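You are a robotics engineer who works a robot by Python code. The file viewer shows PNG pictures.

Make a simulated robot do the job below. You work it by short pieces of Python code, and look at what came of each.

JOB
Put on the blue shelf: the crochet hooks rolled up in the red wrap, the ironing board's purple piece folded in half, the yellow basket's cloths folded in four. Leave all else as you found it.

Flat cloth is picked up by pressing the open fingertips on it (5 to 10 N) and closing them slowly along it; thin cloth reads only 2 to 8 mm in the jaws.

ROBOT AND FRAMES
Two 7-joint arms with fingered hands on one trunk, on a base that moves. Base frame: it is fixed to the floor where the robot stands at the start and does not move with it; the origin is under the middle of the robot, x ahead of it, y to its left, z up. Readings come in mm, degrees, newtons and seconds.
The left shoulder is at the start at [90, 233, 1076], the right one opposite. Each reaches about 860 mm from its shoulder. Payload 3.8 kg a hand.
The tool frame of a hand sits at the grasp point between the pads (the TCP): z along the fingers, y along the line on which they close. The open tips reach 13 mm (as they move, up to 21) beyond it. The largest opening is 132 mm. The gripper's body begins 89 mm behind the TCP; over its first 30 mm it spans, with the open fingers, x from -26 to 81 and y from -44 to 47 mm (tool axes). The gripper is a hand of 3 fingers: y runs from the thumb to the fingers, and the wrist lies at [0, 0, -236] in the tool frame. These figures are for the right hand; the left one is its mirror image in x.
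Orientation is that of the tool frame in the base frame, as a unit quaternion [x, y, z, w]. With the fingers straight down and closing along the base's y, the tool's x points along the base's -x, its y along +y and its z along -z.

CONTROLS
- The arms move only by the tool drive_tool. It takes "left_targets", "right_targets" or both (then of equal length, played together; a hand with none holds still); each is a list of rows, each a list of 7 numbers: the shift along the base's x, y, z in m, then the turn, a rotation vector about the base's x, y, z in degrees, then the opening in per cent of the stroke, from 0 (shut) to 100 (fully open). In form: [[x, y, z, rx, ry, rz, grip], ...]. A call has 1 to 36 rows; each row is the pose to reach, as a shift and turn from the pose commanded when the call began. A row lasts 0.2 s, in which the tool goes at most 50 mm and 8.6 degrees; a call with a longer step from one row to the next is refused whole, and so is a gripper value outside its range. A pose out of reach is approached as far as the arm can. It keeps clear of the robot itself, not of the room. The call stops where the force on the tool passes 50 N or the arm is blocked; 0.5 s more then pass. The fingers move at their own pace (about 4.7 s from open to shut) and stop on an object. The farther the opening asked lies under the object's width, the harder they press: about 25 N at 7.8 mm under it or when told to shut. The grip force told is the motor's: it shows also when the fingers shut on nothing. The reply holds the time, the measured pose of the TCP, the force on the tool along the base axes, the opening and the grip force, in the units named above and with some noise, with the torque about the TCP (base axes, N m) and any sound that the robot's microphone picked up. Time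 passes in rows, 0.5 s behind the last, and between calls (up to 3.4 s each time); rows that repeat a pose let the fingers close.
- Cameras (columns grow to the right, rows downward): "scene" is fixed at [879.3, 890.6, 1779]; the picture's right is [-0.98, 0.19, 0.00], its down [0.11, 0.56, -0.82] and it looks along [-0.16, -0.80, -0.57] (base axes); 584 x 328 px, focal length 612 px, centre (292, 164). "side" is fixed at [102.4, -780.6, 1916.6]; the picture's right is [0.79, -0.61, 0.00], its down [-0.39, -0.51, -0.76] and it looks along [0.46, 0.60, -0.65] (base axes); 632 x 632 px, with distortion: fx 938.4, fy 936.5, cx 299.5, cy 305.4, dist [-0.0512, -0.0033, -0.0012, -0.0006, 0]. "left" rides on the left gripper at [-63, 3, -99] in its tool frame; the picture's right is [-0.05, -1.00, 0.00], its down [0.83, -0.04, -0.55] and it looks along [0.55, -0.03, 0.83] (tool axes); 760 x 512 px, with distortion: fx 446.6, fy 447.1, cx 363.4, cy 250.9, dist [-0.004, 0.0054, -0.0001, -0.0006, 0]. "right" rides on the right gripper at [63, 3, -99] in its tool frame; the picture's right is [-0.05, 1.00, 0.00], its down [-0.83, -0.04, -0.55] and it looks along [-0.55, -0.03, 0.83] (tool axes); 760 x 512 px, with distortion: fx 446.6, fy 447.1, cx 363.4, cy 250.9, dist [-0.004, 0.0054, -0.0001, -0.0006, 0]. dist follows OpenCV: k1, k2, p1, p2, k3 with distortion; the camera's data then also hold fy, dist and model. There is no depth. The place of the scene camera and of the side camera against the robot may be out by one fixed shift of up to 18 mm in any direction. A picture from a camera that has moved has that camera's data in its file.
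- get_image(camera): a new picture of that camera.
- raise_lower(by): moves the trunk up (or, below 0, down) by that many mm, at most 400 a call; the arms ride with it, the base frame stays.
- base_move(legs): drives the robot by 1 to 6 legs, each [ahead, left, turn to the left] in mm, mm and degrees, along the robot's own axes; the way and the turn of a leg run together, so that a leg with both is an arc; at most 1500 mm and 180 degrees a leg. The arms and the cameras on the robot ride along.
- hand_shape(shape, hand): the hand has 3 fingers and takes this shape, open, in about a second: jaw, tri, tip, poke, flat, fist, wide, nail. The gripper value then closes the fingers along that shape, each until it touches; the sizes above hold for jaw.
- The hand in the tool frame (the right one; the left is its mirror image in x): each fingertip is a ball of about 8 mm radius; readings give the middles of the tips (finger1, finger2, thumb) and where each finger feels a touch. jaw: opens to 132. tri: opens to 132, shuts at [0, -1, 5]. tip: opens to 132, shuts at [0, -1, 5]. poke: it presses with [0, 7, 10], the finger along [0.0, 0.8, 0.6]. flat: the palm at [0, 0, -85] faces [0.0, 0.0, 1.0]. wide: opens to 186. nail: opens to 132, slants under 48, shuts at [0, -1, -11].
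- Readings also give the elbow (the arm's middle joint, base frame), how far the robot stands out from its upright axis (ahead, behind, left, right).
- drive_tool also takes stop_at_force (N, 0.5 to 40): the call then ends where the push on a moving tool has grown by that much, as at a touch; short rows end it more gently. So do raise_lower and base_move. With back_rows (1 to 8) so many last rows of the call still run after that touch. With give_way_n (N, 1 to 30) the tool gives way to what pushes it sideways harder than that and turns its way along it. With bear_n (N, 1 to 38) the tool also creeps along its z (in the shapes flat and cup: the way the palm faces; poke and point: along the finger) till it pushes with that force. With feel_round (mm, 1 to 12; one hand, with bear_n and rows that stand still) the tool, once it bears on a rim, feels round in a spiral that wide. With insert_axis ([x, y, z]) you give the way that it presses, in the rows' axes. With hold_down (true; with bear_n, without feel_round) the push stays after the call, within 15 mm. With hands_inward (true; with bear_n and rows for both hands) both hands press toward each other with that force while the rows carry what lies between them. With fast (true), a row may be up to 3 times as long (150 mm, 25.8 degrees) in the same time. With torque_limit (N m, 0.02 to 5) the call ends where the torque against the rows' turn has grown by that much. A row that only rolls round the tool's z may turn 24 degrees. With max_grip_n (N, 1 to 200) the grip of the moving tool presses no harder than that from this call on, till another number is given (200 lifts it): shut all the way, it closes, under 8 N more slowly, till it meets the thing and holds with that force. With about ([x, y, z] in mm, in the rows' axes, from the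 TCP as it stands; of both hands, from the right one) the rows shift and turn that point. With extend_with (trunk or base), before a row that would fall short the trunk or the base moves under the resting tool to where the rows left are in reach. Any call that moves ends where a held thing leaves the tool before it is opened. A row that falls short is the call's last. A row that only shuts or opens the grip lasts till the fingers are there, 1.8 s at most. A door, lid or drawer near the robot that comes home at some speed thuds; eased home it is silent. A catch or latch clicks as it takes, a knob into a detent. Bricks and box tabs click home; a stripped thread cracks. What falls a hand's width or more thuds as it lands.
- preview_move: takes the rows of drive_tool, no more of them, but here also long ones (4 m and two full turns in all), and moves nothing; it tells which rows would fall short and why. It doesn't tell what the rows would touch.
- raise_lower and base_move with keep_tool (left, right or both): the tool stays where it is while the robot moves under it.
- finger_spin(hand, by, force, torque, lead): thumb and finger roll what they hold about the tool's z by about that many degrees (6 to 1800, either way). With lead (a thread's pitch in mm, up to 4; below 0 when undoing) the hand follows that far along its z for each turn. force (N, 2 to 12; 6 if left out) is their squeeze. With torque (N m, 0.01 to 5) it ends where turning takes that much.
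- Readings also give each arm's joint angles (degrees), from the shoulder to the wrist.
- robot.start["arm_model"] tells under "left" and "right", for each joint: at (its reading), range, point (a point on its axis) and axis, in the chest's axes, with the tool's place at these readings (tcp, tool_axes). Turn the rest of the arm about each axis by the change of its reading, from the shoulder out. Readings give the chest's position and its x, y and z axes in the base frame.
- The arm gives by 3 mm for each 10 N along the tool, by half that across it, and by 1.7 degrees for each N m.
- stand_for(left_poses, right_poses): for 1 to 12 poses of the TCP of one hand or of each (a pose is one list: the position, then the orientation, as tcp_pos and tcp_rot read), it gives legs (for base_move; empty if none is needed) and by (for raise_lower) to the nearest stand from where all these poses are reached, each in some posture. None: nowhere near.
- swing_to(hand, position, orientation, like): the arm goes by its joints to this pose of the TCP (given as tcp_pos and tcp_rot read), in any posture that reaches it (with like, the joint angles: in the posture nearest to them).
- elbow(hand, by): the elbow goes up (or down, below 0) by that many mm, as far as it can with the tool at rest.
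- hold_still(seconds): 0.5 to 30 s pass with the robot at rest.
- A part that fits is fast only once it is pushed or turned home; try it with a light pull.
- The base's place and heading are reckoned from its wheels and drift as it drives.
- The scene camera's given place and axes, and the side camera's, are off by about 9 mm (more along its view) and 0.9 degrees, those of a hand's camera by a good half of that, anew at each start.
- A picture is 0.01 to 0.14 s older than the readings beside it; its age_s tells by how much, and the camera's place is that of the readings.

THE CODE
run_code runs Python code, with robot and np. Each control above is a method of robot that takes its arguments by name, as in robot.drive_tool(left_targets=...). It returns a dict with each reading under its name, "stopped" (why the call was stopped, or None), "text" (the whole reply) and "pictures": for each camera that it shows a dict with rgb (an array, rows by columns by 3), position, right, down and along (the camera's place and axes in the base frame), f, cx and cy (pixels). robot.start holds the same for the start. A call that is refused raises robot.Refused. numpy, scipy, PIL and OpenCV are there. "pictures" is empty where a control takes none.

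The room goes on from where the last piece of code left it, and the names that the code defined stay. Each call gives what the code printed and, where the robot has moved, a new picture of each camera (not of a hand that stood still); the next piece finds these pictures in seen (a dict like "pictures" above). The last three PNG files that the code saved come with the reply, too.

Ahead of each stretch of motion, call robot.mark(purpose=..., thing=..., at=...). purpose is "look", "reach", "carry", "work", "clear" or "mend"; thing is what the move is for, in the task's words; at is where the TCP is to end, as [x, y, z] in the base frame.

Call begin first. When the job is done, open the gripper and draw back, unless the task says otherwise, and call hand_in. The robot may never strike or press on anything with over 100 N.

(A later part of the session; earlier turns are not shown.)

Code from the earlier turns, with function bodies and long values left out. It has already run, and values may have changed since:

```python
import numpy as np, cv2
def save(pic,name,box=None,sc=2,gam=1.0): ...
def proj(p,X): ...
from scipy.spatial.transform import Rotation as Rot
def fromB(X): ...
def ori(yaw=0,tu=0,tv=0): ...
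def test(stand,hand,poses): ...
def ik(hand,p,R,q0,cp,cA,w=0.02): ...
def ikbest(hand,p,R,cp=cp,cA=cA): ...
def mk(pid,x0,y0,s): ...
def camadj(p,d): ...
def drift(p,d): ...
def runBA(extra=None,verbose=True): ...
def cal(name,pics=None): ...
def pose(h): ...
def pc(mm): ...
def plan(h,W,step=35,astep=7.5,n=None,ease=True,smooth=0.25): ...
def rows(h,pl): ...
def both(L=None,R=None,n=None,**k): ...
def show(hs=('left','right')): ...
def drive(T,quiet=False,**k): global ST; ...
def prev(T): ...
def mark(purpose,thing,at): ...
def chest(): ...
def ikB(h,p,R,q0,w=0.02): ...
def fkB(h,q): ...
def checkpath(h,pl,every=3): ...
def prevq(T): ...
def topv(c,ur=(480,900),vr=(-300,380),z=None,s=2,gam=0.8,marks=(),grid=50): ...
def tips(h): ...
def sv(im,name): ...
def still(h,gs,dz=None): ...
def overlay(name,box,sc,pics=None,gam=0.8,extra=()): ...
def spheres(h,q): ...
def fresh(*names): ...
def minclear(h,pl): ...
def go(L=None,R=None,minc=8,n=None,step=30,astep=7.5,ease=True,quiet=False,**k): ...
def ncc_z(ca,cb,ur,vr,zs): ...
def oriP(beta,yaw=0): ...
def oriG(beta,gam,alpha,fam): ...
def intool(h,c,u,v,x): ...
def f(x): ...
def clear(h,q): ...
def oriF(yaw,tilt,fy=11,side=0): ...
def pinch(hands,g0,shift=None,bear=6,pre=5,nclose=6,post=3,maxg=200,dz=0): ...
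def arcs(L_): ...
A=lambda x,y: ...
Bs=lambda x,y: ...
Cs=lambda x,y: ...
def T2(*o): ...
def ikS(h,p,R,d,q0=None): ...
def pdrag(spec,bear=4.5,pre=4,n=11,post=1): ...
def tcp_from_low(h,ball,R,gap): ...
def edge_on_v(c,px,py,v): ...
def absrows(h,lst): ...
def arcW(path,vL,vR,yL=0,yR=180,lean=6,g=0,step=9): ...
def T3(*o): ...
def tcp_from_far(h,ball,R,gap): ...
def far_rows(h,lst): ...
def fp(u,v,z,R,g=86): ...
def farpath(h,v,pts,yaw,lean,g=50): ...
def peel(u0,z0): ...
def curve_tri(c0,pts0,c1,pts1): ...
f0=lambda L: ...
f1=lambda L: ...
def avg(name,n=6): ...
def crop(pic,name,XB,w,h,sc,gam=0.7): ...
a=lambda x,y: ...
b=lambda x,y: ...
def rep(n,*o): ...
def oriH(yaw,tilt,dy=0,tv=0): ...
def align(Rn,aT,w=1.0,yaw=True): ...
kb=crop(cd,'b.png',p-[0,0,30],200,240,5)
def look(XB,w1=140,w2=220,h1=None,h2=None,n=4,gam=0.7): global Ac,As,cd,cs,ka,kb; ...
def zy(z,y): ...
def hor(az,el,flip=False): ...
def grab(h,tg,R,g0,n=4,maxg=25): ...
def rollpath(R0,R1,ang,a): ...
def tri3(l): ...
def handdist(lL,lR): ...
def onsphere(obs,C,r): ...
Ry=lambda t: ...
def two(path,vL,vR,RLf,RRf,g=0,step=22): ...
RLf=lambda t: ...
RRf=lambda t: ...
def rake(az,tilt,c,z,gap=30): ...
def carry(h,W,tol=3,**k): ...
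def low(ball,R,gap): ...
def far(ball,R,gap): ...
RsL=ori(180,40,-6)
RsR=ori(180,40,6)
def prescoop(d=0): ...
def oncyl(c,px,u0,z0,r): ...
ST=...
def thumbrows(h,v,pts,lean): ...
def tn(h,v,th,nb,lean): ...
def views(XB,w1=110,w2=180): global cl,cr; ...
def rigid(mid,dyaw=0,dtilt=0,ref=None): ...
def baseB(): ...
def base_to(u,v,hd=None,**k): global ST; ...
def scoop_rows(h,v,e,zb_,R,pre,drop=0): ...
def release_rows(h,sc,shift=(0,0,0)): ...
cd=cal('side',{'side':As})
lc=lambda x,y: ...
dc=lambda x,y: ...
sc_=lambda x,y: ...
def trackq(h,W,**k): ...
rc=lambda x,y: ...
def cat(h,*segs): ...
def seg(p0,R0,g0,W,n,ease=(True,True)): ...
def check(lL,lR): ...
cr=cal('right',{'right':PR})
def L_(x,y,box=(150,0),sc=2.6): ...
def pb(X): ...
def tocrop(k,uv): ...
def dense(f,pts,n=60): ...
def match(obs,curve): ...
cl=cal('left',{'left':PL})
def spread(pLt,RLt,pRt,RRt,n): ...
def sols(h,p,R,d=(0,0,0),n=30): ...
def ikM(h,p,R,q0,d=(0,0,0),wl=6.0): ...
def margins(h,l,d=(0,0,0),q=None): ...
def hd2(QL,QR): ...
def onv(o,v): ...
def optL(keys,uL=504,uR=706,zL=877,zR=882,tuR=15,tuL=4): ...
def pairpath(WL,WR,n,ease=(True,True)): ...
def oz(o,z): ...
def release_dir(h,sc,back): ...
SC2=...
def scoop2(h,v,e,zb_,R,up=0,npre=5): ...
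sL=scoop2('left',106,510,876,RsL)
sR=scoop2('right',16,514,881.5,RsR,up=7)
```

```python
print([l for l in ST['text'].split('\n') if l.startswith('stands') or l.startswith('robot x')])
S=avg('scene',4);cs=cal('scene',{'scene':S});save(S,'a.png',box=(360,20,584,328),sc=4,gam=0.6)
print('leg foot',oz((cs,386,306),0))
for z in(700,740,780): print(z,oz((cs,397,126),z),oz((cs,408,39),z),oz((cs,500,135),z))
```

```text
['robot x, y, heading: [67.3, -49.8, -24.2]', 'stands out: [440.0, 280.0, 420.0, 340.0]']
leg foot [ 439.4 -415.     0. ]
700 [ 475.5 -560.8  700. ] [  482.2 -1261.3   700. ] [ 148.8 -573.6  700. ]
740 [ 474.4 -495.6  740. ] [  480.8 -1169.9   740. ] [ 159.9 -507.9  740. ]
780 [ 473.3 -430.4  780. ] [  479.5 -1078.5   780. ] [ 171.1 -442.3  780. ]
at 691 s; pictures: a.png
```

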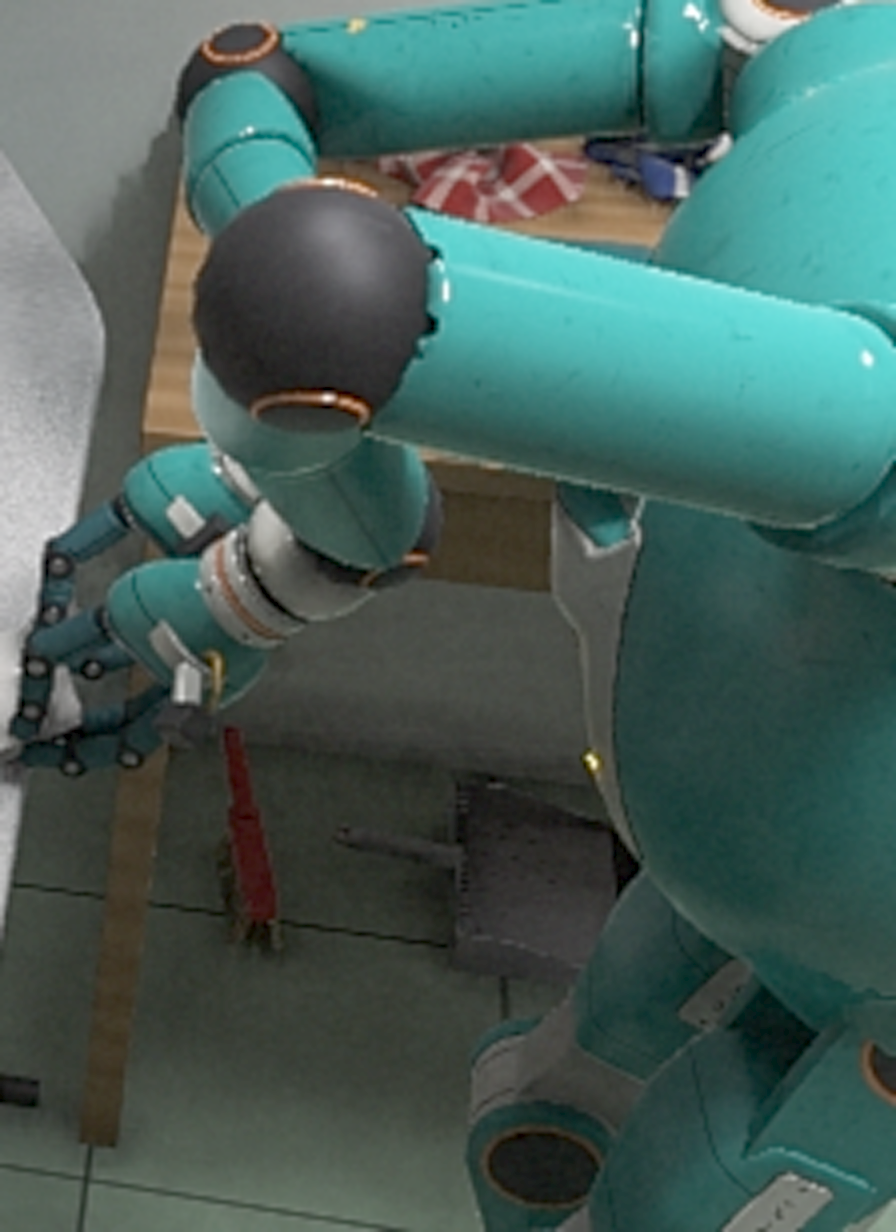

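```python
def rebase(p,R,base):
    bu,bv,h=baseB();Q=Rot.from_rotvec([0,0,np.radians(h-base[2])])
    return Q.apply(np.array(p,float)-[base[0],base[1],0])+[bu,bv,0],Q*R
def shelfkeys(vc,leanL=-8,leanR=8,t0=50):
    K=[(745,1345,t0+5),(800,1325,t0),(895,1235,45),(850,1195,42),(805,1141,40)]
    return [(np.array([u,vc+45,z-4.]),ori(180,t,leanL),0) for u,z,t in K],[(np.array([u,vc-45,z+4.]),ori(180,t,leanR),0) for u,z,t in K]
qL0=np.array([100,30,-70,70,135,-90,-95.]);qR0=np.array([100,30,-70,70,-135,90,95.])
for vc,base,ll,lr in((-240,(165,-105,0),-8,8),(-240,(180,-105,-10),-8,8),(-240,(170,-105,-20),-8,8),(-385,(180,-105,-20),-8,8),(-385,(180,-105,-30),-8,8),(-385,(190,-110,-35),-8,8),(-385,(190,-110,-25),-16,0)):
    kL,kR=shelfkeys(vc,ll,lr)
    kL=[rebase(x[0],x[1],base) for x in kL];kR=[rebase(x[0],x[1],base) for x in kR]
    mL=margins('left',kL,q=qL0);mR=margins('right',kR,q=qR0)
    print(vc,base,'L',mL[:2],[int(q[3]) for q in mL[2]],'R',mR[:2],[int(q[3]) for q in mR[2]],hd2(mL[2],mR[2]))
```

```text
-240 (165, -105, 0) L (9, np.float64(7.6)) [73, 55, 11, 46, 67] R (25, np.float64(0.0)) [97, 82, 59, 76, 92] [51, 51, 54, 51, 51]
-240 (180, -105, -10) L (29, np.float64(0.0)) [86, 73, 52, 69, 84] R (28, np.float64(0.0)) [91, 74, 47, 67, 85] [51, 51, 51, 51, 51]
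-240 (170, -105, -20) L (23, np.float64(0.0)) [93, 82, 65, 80, 93] R (2, np.float64(62.4)) [78, 57, 10, 4, 4] [51, 51, 52, 53, 56]
-385 (180, -105, -20) L (9, np.float64(4.2)) [63, 48, 11, 46, 64] R (2, np.float64(59.6)) [77, 56, 10, 4, 4] [51, 51, 51, 56, 63]
-385 (180, -105, -30) L (24, np.float64(0.0)) [75, 64, 48, 64, 78] R (8, np.float64(46.8)) [64, 33, 10, 10, 49] [51, 51, 47, 49, 51]
-385 (190, -110, -35) L (21, np.float64(0.0)) [83, 74, 62, 75, 87] R (8, np.float64(54.4)) [60, 23, 10, 10, 43] [51, 51, 44, 49, 51]
-385 (190, -110, -25) L (27, np.float64(0.0)) [80, 69, 53, 69, 82] R (2, np.float64(56.6)) [76, 54, 10, 4, 4] [51, 51, 50, 54, 62]
at 691 s; pictures: none, as the robot has not moved
```

```python
pL,RL_=pose('left');pR,RR_=pose('right');print(pL,pR)
refL=(pL+[0,-1.2,0],RL_);refR=(pR+[0,1.2,0],RR_);ref1=(refL,refR)
def rk(mid,dyaw=0,dtilt=0,ref=None):
    (pL,RL),(pR,RR)=ref;m=(pL+pR)/2;Qz=Rot.from_rotvec([0,0,np.radians(dyaw)]);Q=Qz*Rot.from_rotvec([0,-np.radians(dtilt),0]);mid=np.array(mid,float)
    return (mid+Qz.apply(pL-m),Q*RL,0),(mid+Qz.apply(pR-m),Q*RR,0)
K=[rk([530,61,945],0,0,ref1),rk([600,61,1040],0,3,ref1),rk([650,50,1140],2,8,ref1),rk([640,-5,1260],6,12,ref1),rk([620,-55,1350],10,15,ref1)]
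lL,lR=pairpath([k[0] for k in K],[k[1] for k in K],23)
lL=[(pL,RL_,0)]*2+lL;lR=[(pR,RR_,0)]*2+lR
T,ok=check(lL,lR)
mL=margins('left',lL);mR=margins('right',lR);print(mL[:2],np.round(mL[2])[::6],mR[:2],np.round(mR[2][-1]))
```

```text
[507.  106.2 898.5] [511.3  15.4 904.3]
left 25 step 25 turn 1.1 clear ((122, 'fing', 'blue', 13), 0.0)
right 25 step 25 turn 1.1 clear ((115, 'fing', 'blue', 13), 0.0)
hands 49 [ 165.   43. -116.   92.  100.  -65.  -93.] [ 115.   55.  -47.   98. -107.   89.   57.]
every row is in reach
(4, np.float64(0.0)) [[ 114.   53. -125.  140.   27.  -66.  -44.]
 [ 128.   60. -122.  134.   44.  -55.  -59.]
 [ 141.   61. -121.  119.   66.  -49.  -79.]
 [ 146.   57. -106.  109.   80.  -64.  -88.]
 [ 146.   46.  -87.   93.   83.  -85.  -93.]] (21, np.float64(0.0)) [ 121.   59.  -58.   98. -102.   82.   58.]
at 691 s; pictures: scene, side
```

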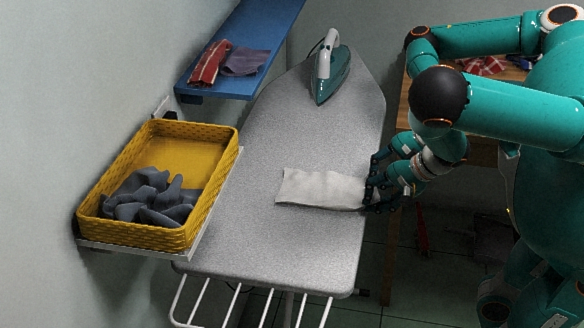

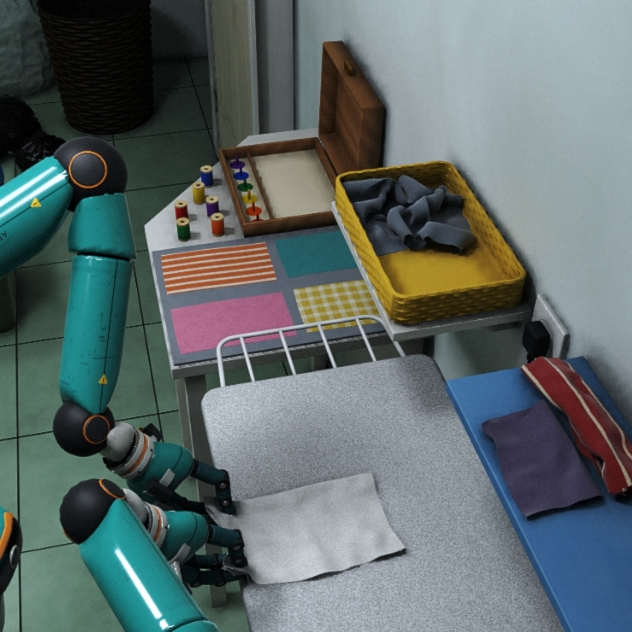

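```python
mark('carry','light grey cloth',[620,-55,1350])
r=drive(T)
views([630,-55,1240],170,260)
```

```text
t 697.0 stopped: None
left B [ 610.7  -12.2 1346.4] z [0.82, 0.05, -0.57] y [-0.56, -0.13, -0.82] F [-2.4 -0.6  0.5] gap 0.0 grip 24.7 
   q [153.5, 46.0, -98.0, 92.6, 88.9, -77.5, -92.4] elbow [ 307.1  253.8 1461. ] tips [[-12.0, 5.4, 6.2], [11.8, 4.2, 6.2], [0.2, -4.8, 5.5]]
right B [ 629.6  -97.6 1353. ] z [0.78, 0.24, -0.57] y [-0.57, -0.07, -0.82] F [-1.5  3.8  0.1] gap 0.0 grip 25.6 
   q [115.8, 56.0, -48.2, 98.1, -106.8, 88.7, 56.7] elbow [ 378.1 -396.4 1326.1] tips [[11.9, 4.9, 7.5], [-11.4, 6.8, 5.9], [0.4, -5.4, 5.6]]
  > left joints allow a turn about the tool's z of: [80.0, -260.0]
  > right joints allow a turn about the tool's z of: [130.0, -230.0]
at 698 s; pictures: scene, right, left, side, a.png, b.png, c.png
```

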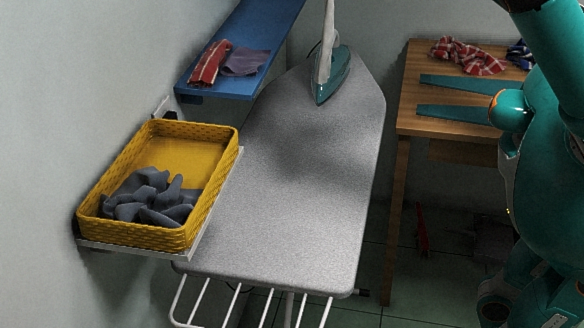

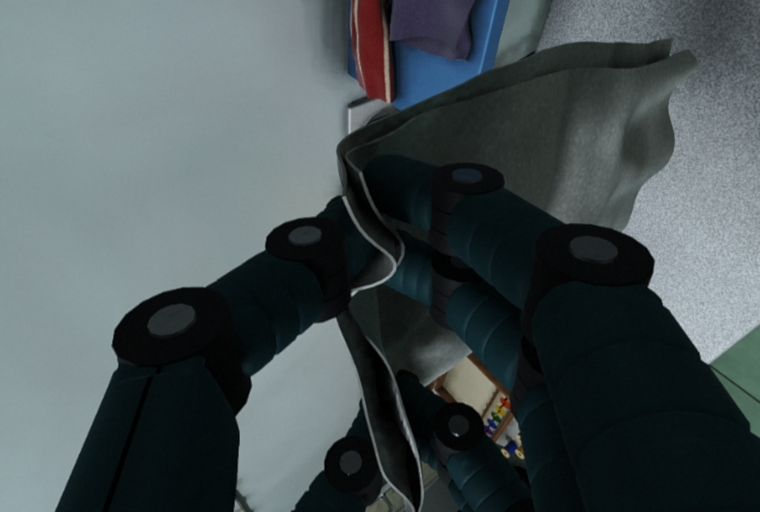

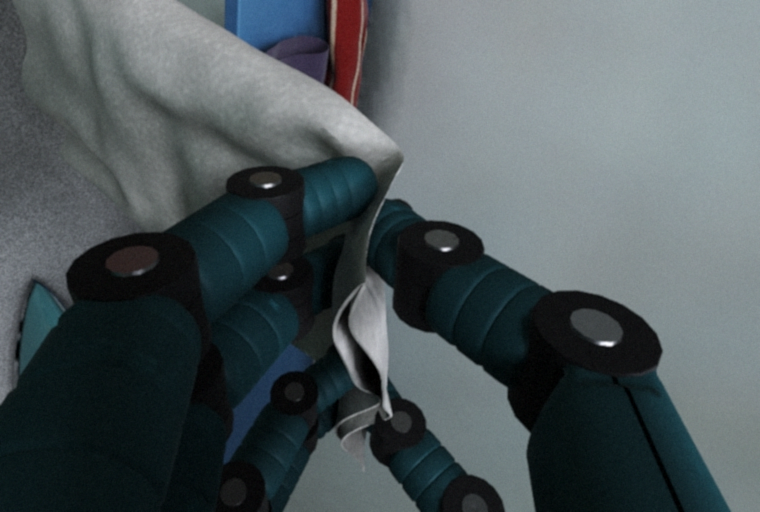

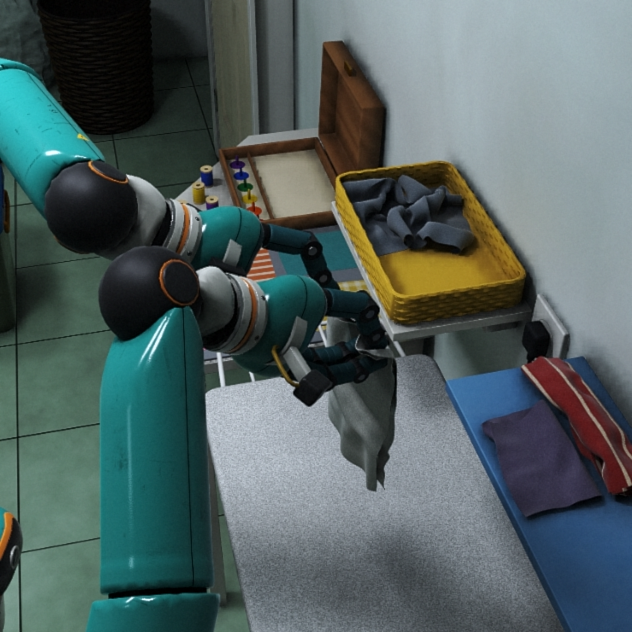

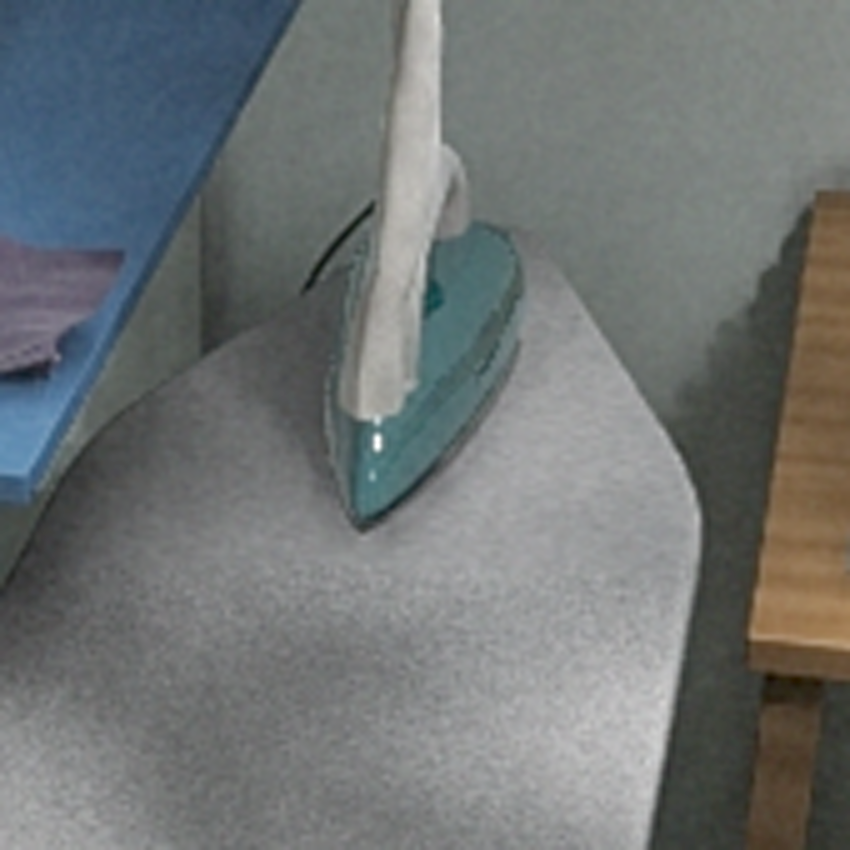

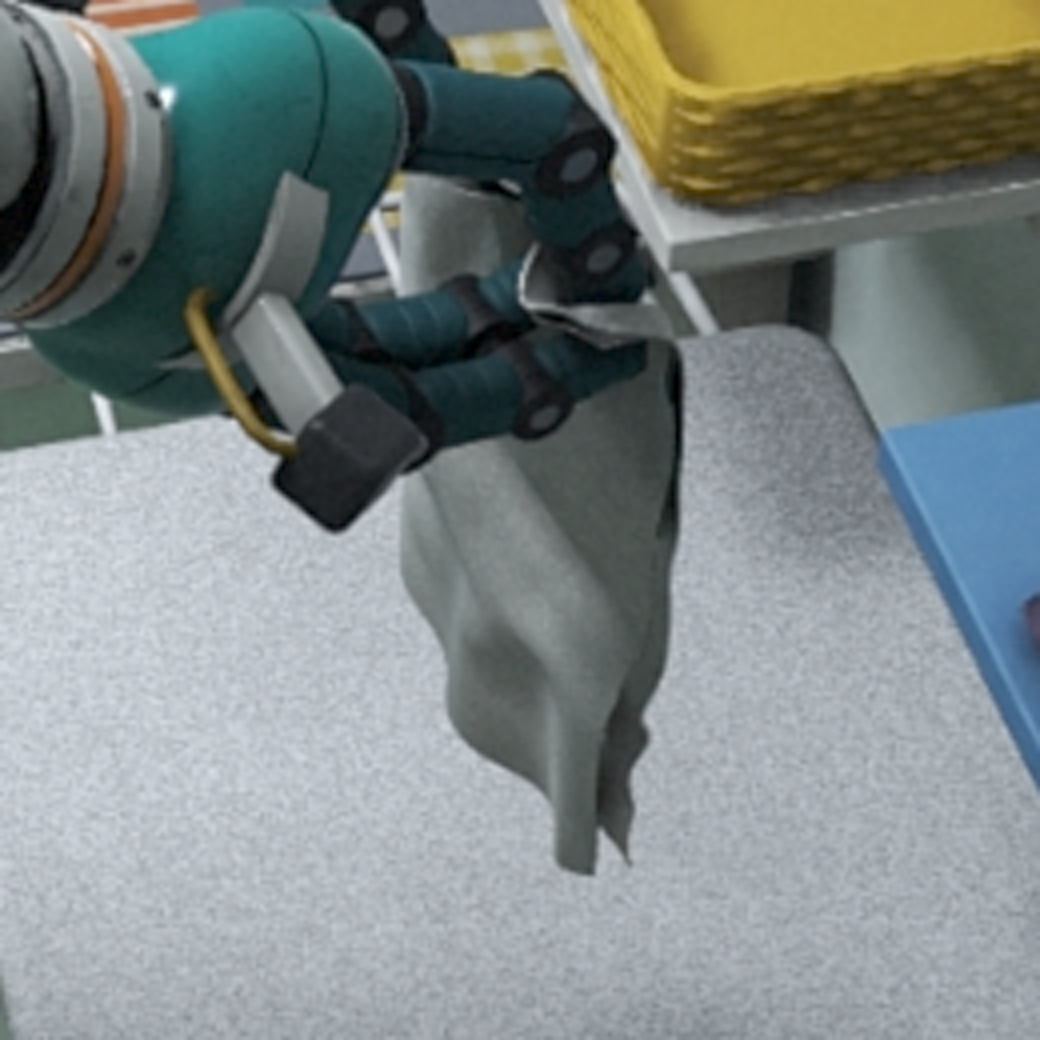

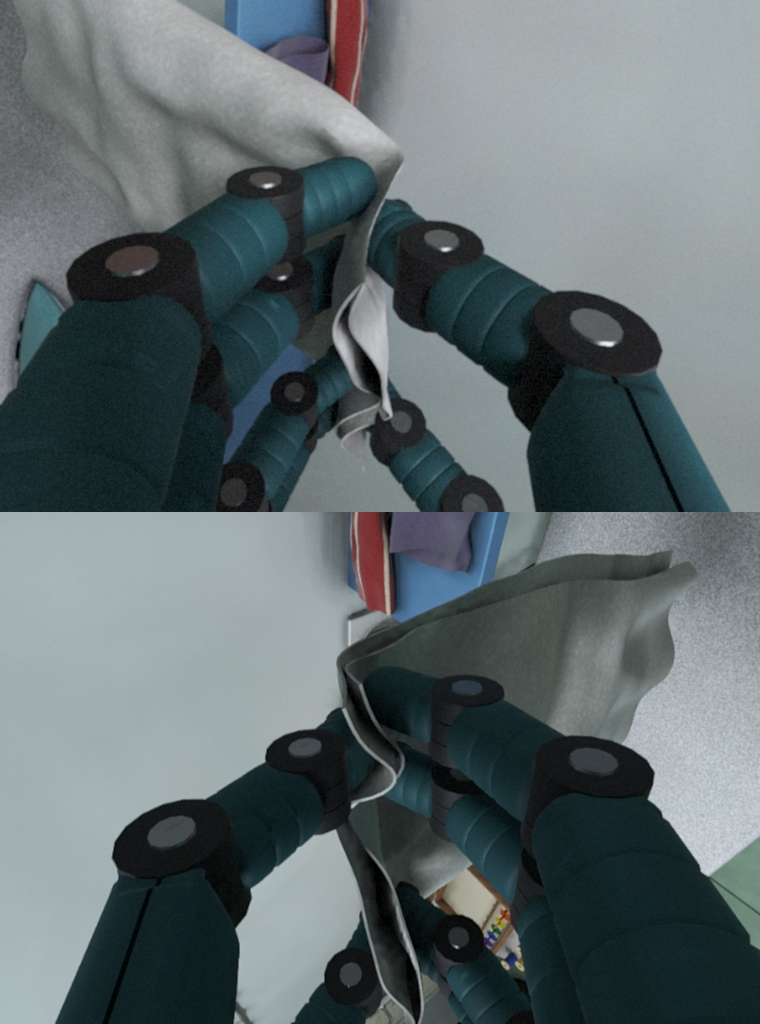

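```python
print('R bottom',T3(b(595,873),(cr,697,58)),T3(b(630,865),(cr,671,40)))
cB=dense(b,[(403,570),(445,650),(450,715),(480,755),(550,790),(557,865)],100)
match([(cr,672,95),(cr,675,150),(cr,640,190),(cr,628,228)],cB)
match([(cl,22,30),(cl,25,85),(cl,70,145),(cl,130,225)],cB)
print('scene',onv(a(350,415),5),onv(a(400,412),5))
hang0=(pose('left'),pose('right'))
mark('carry','light grey cloth',[705,-229,1350])
base_to(180,-105,-10.5)
show()
views([720,-230,1220],170,300)
```

```text
R bottom (array([ 646.2,  -80. , 1129.5]), [0.9, 0.9]) (array([ 654.6,  -88.9, 1143.1]), [1.8, 1.8])
(array([ 637.2,  -71.5, 1157.2]), 1.5, 78)
(array([ 633.6,  -25.4, 1116.6]), 0.1, 59)
(array([702.2, 174.3, 866.2]), 0.0, 62)
(array([ 643.5,   77.5, 1067. ]), 0.0, 11)
(array([ 626.9,   -4.5, 1135.3]), 0.1, 28)
(array([ 621.6,  -27.9, 1140.5]), 0.2, 43)
(array([ 634.7,  -58.5, 1145.7]), 0.1, 72)
(array([ 603.8,  -57.9, 1237.6]), 5.8, 0)
scene [ 649.9    5.  1134.3] [ 627.9    5.  1138.2]
base [ 180.8 -105.5  -10.8] None
t 699.7 stopped: None
left B [ 702.6 -194.4 1345.3] z [0.81, -0.1, -0.57] y [-0.58, -0.03, -0.82] F [-2.6 -0.3  0.7] gap 0.0 grip 24.9 
   q [153.5, 46.0, -98.1, 92.7, 88.8, -77.3, -92.3] elbow [ 448.9  121.5 1461.1] tips [[-12.0, 5.4, 6.2], [11.8, 4.2, 6.2], [0.2, -4.8, 5.5]]
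right B [ 706.1 -282.  1351.9] z [0.81, 0.09, -0.57] y [-0.58, 0.03, -0.81] F [-0.8  4.1 -0.2] gap 0.0 grip 25.1 
   q [115.7, 56.0, -48.2, 98.1, -106.9, 88.7, 56.8] elbow [ 405.5 -530.8 1325.9] tips [[11.9, 4.9, 7.5], [-11.4, 6.8, 5.9], [0.4, -5.4, 5.6]]
at 701 s; pictures: scene, right, left, side, a.png, b.png, c.png
```

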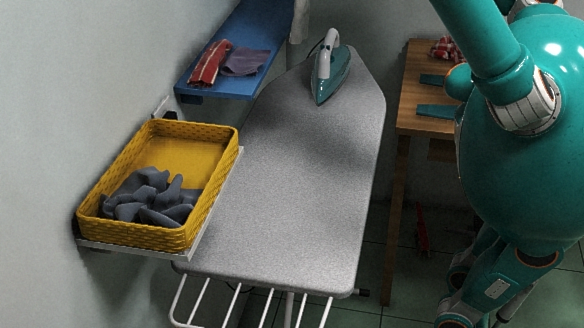

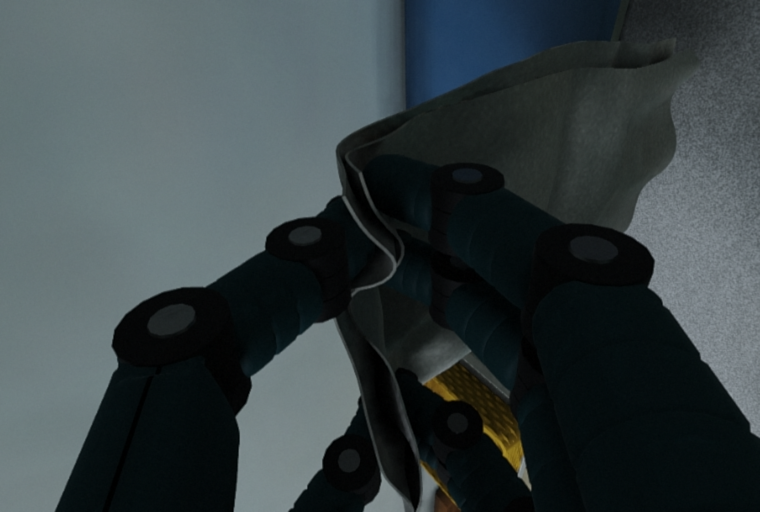

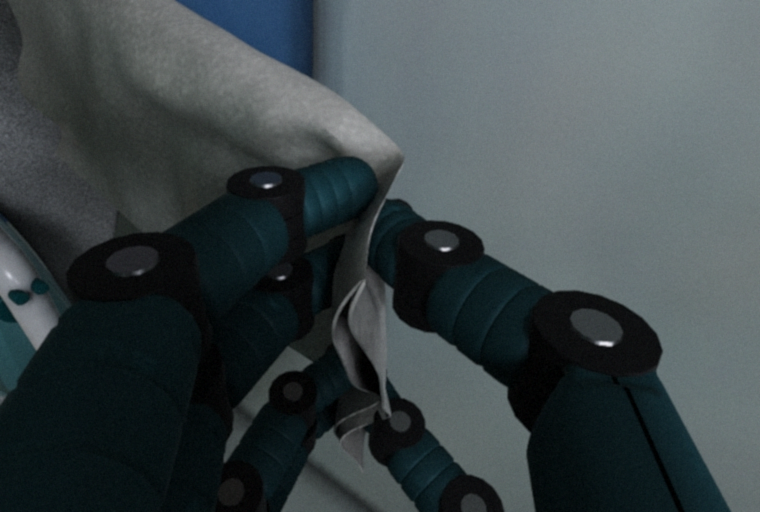

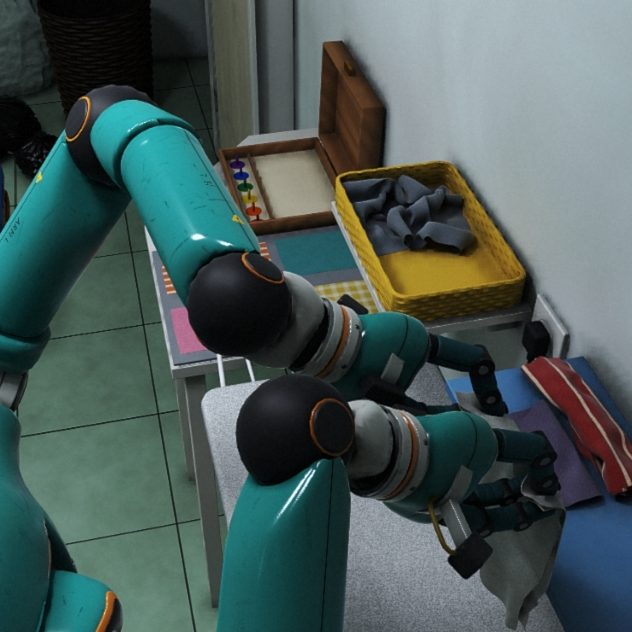

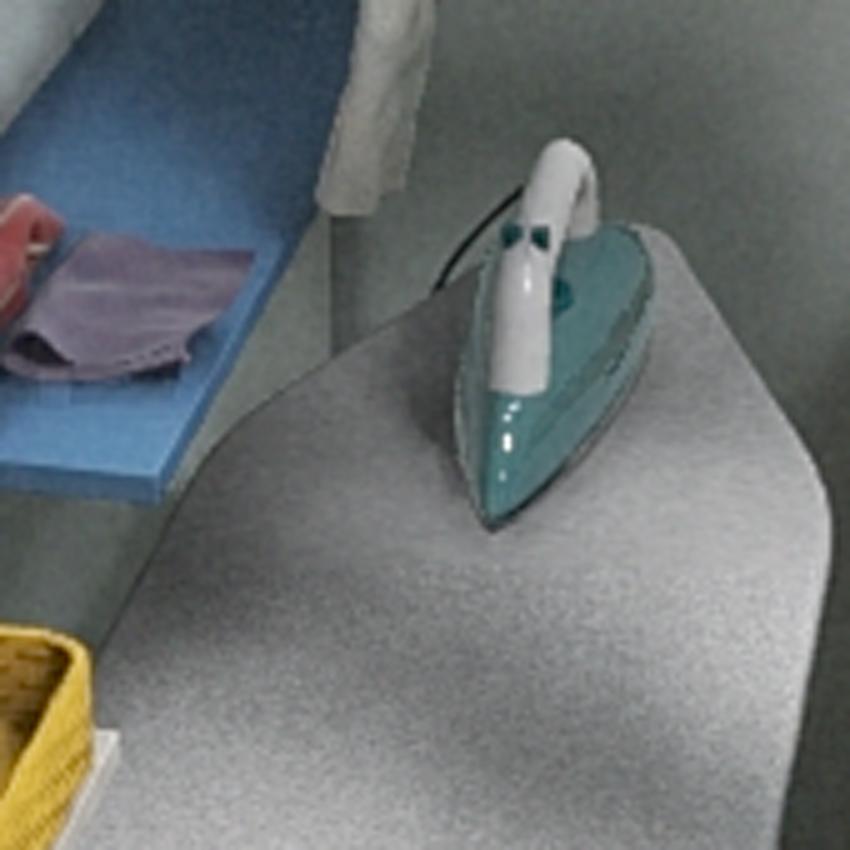

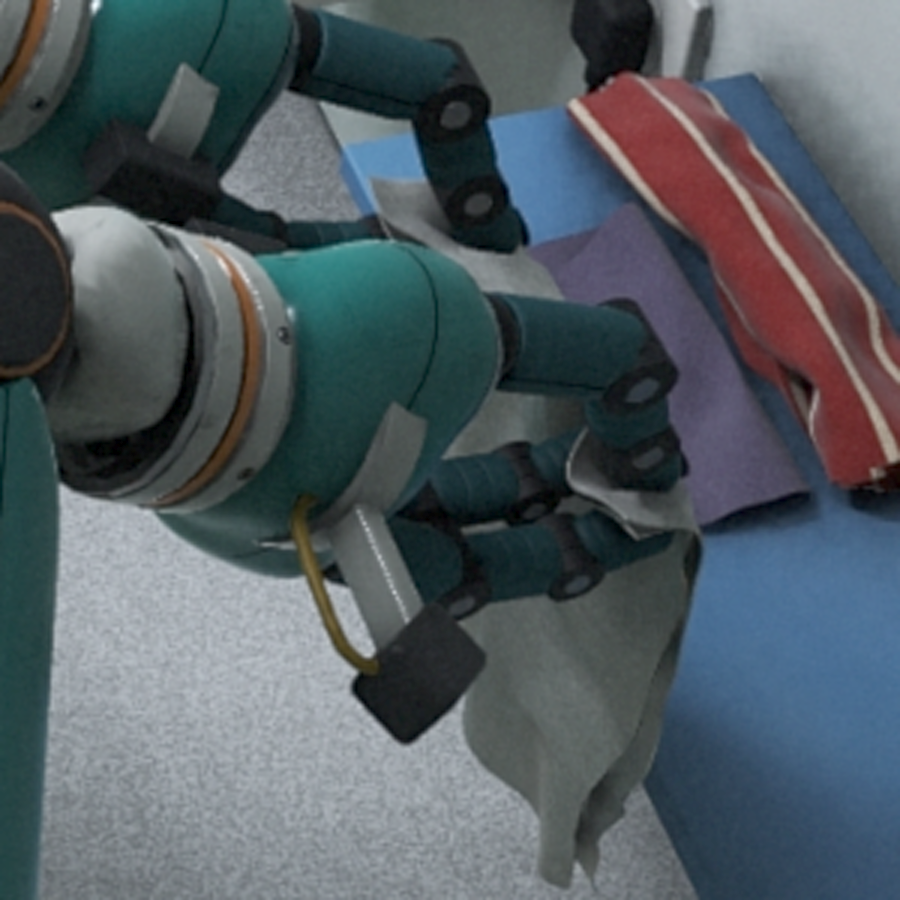

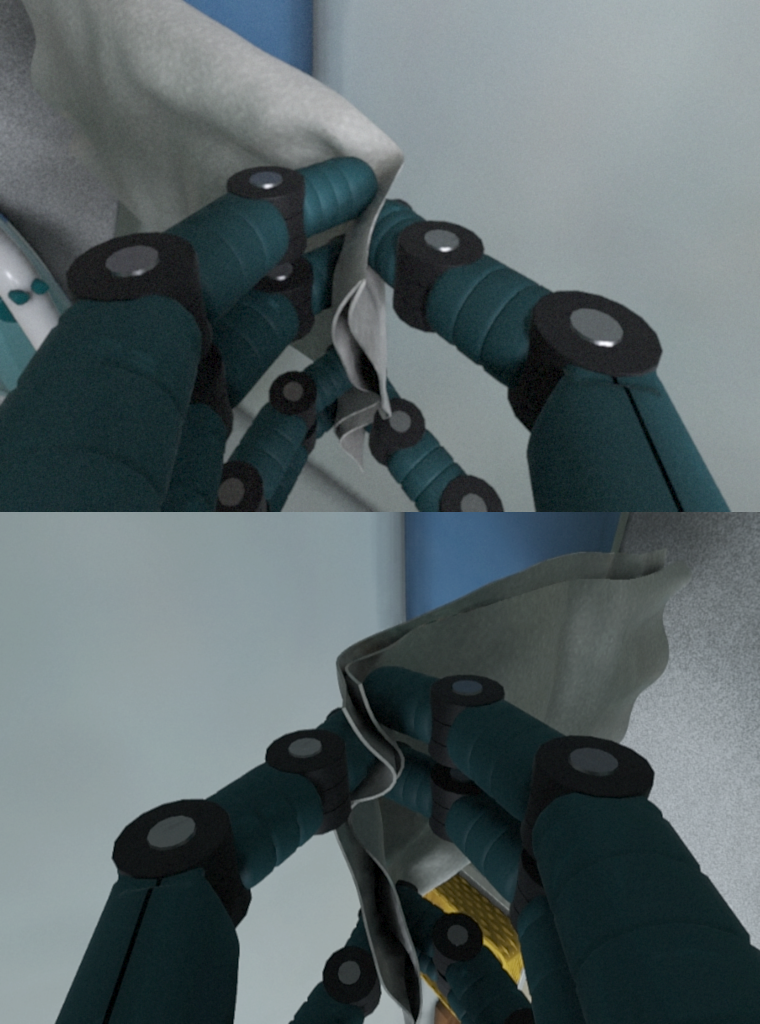

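```python
for h in('left','right'): print(h,[((proj(cd,fromB(t))[0]-kb[:2])*kb[2]).round().tolist() for t in tips(h)])
print('shelf edge R',oz((cr,622,5),1123),oz((cr,613,38),1123),'wall R',oz((cr,405,20),1123),oz((cr,405,100),1123),'wall L',oz((cl,314,10),1114),oz((cl,314,70),1114))
print('purple right end',oz(b(810,492),1126),oz(b(705,527),1121),'roll end',oz(b(850,490),1122),'shelf edge side',oz(b(645,780),1118),oz(b(698,890),1118))
print('bottom',T3(b(570,888),(cr,692,56)),T3(b(597,888),(cr,667,38)),onv(a(320,205),-180),onv(a(372,214),-180))
pL,RL_=pose('left');pR,RR_=pose('right');ref1=((pL+[0,-0.8,0],RL_),(pR+[0,0.8,0],RR_));m=(pL+pR)/2;print(m)
z0=m[2]-230;vc=-236
K=[rk([742,vc,z0+211],0,-2,ref1),rk([790,vc,z0+200],0,-4,ref1),rk([825,vc,z0+187],0,-5,ref1),rk([884,vc,z0+116],0,-7,ref1)]
lL,lR=pairpath([k[0] for k in K],[k[1] for k in K],17)
T,ok=check(lL,lR)
```

```text
left [[478.0, 254.0], [510.0, 309.0], [515.0, 257.0]]
right [[667.0, 548.0], [615.0, 476.0], [670.0, 485.0]]
shelf edge R [ 772.7 -284.4 1123. ] [ 773.1 -267.  1123. ] wall R [ 962.9 -252.8 1123. ] [ 966.1 -179.7 1123. ] wall L [ 956.4 -211.9 1114. ] [ 956.9 -262.9 1114. ]
purple right end [ 878.1 -139.9 1126. ] [ 838.1 -141.6 1121. ] roll end [ 894.6 -139.8 1122. ] shelf edge side [ 776.4 -228.5 1118. ] [ 775.9 -269.1 1118. ]
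bottom (array([ 725.3, -270.5, 1140.9]), [2.8, 2.8]) (array([ 729.2, -281.4, 1158.3]), [0.0, 0.0]) [ 763.6 -180.  1141.2] [ 737.6 -180.  1138.8]
[ 704.3 -238.2 1348.6]
left 17 step 15 turn 0.7 clear ((57, 'fing', 'wall', 16), 0.0)
right 17 step 15 turn 0.7 clear ((57, 'fing', 'wall', 16), 0.0)
hands 47 [ 132.   36. -102.   62.   88.  -63. -112.] [ 111.   35.  -57.   56. -112.   71.   35.]
every row is in reach
at 701 s; pictures: scene, side
```

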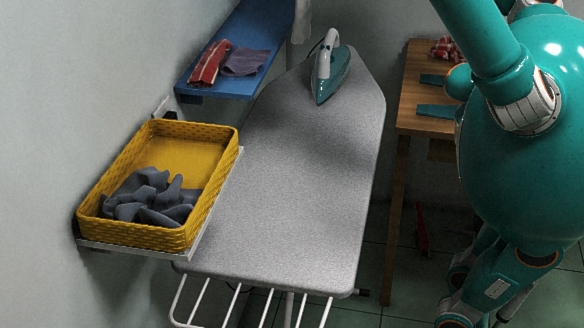

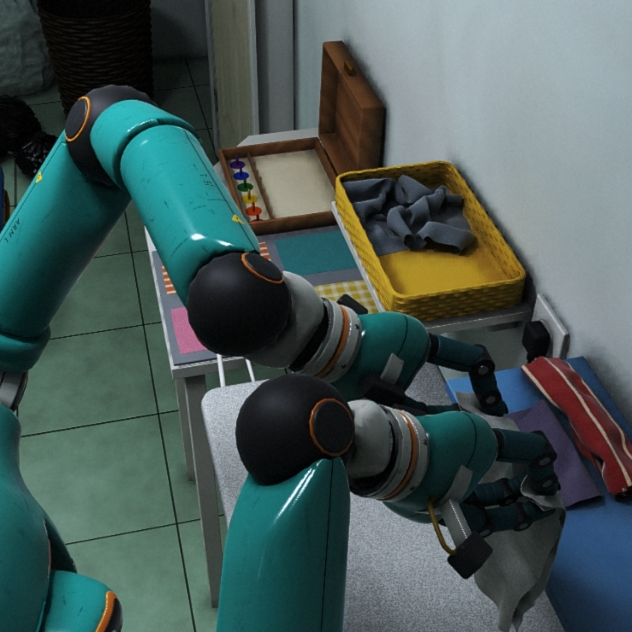

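```python
vc=-231
K=[rk([710,-235,z0+200],0,-1,ref1),rk([750,vc,z0+195],0,-3,ref1),rk([795,vc,z0+194],0,-4,ref1),rk([828,vc,z0+184],0,-5,ref1),rk([884,vc,z0+116],0,-7,ref1)]
lL,lR=pairpath([k[0] for k in K],[k[1] for k in K],19)
T,ok=check(lL,lR)
if ok:
    mark('work','light grey cloth',[884,vc,z0+116])
    r=drive(T)
    views([850,-230,1150],110,220)
```

```text
left 19 step 15 turn 0.7 clear ((57, 'fing', 'wall', 18), 0.0)
right 19 step 15 turn 0.7 clear ((57, 'fing', 'wall', 18), 0.0)
hands 47 [ 132.   37. -102.   63.   88.  -63. -112.] [ 111.   34.  -57.   56. -112.   71.   35.]
every row is in reach
t 705.3 stopped: None
left B [ 881.5 -187.9 1232.6] z [0.74, -0.1, -0.66] y [-0.67, -0.03, -0.74] F [-3.   2.6  1. ] gap 0.0 grip 24.7 
   q [131.9, 37.2, -101.0, 63.4, 86.7, -62.6, -111.7] elbow [ 533.1   79.  1367.1] tips [[-12.0, 5.4, 6.2], [11.8, 4.2, 6.2], [0.2, -4.8, 5.5]]
right B [ 884.9 -273.4 1238.6] z [0.74, 0.1, -0.67] y [-0.67, 0.03, -0.74] F [-0.1  1.6 -0.1] gap 0.0 grip 25.6 
   q [111.0, 34.5, -56.5, 56.0, -112.0, 71.1, 35.2] elbow [ 475.8 -436.7 1275.9] tips [[11.9, 4.9, 7.5], [-11.4, 6.8, 5.9], [0.4, -5.4, 5.6]]
  > left joints allow a turn about the tool's z of: [60.0, -280.0]
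  > right joints allow a turn about the tool's z of: [140.0, -210.0]
at 705 s; pictures: scene, right, left, side, a.png, b.png, c.png
```

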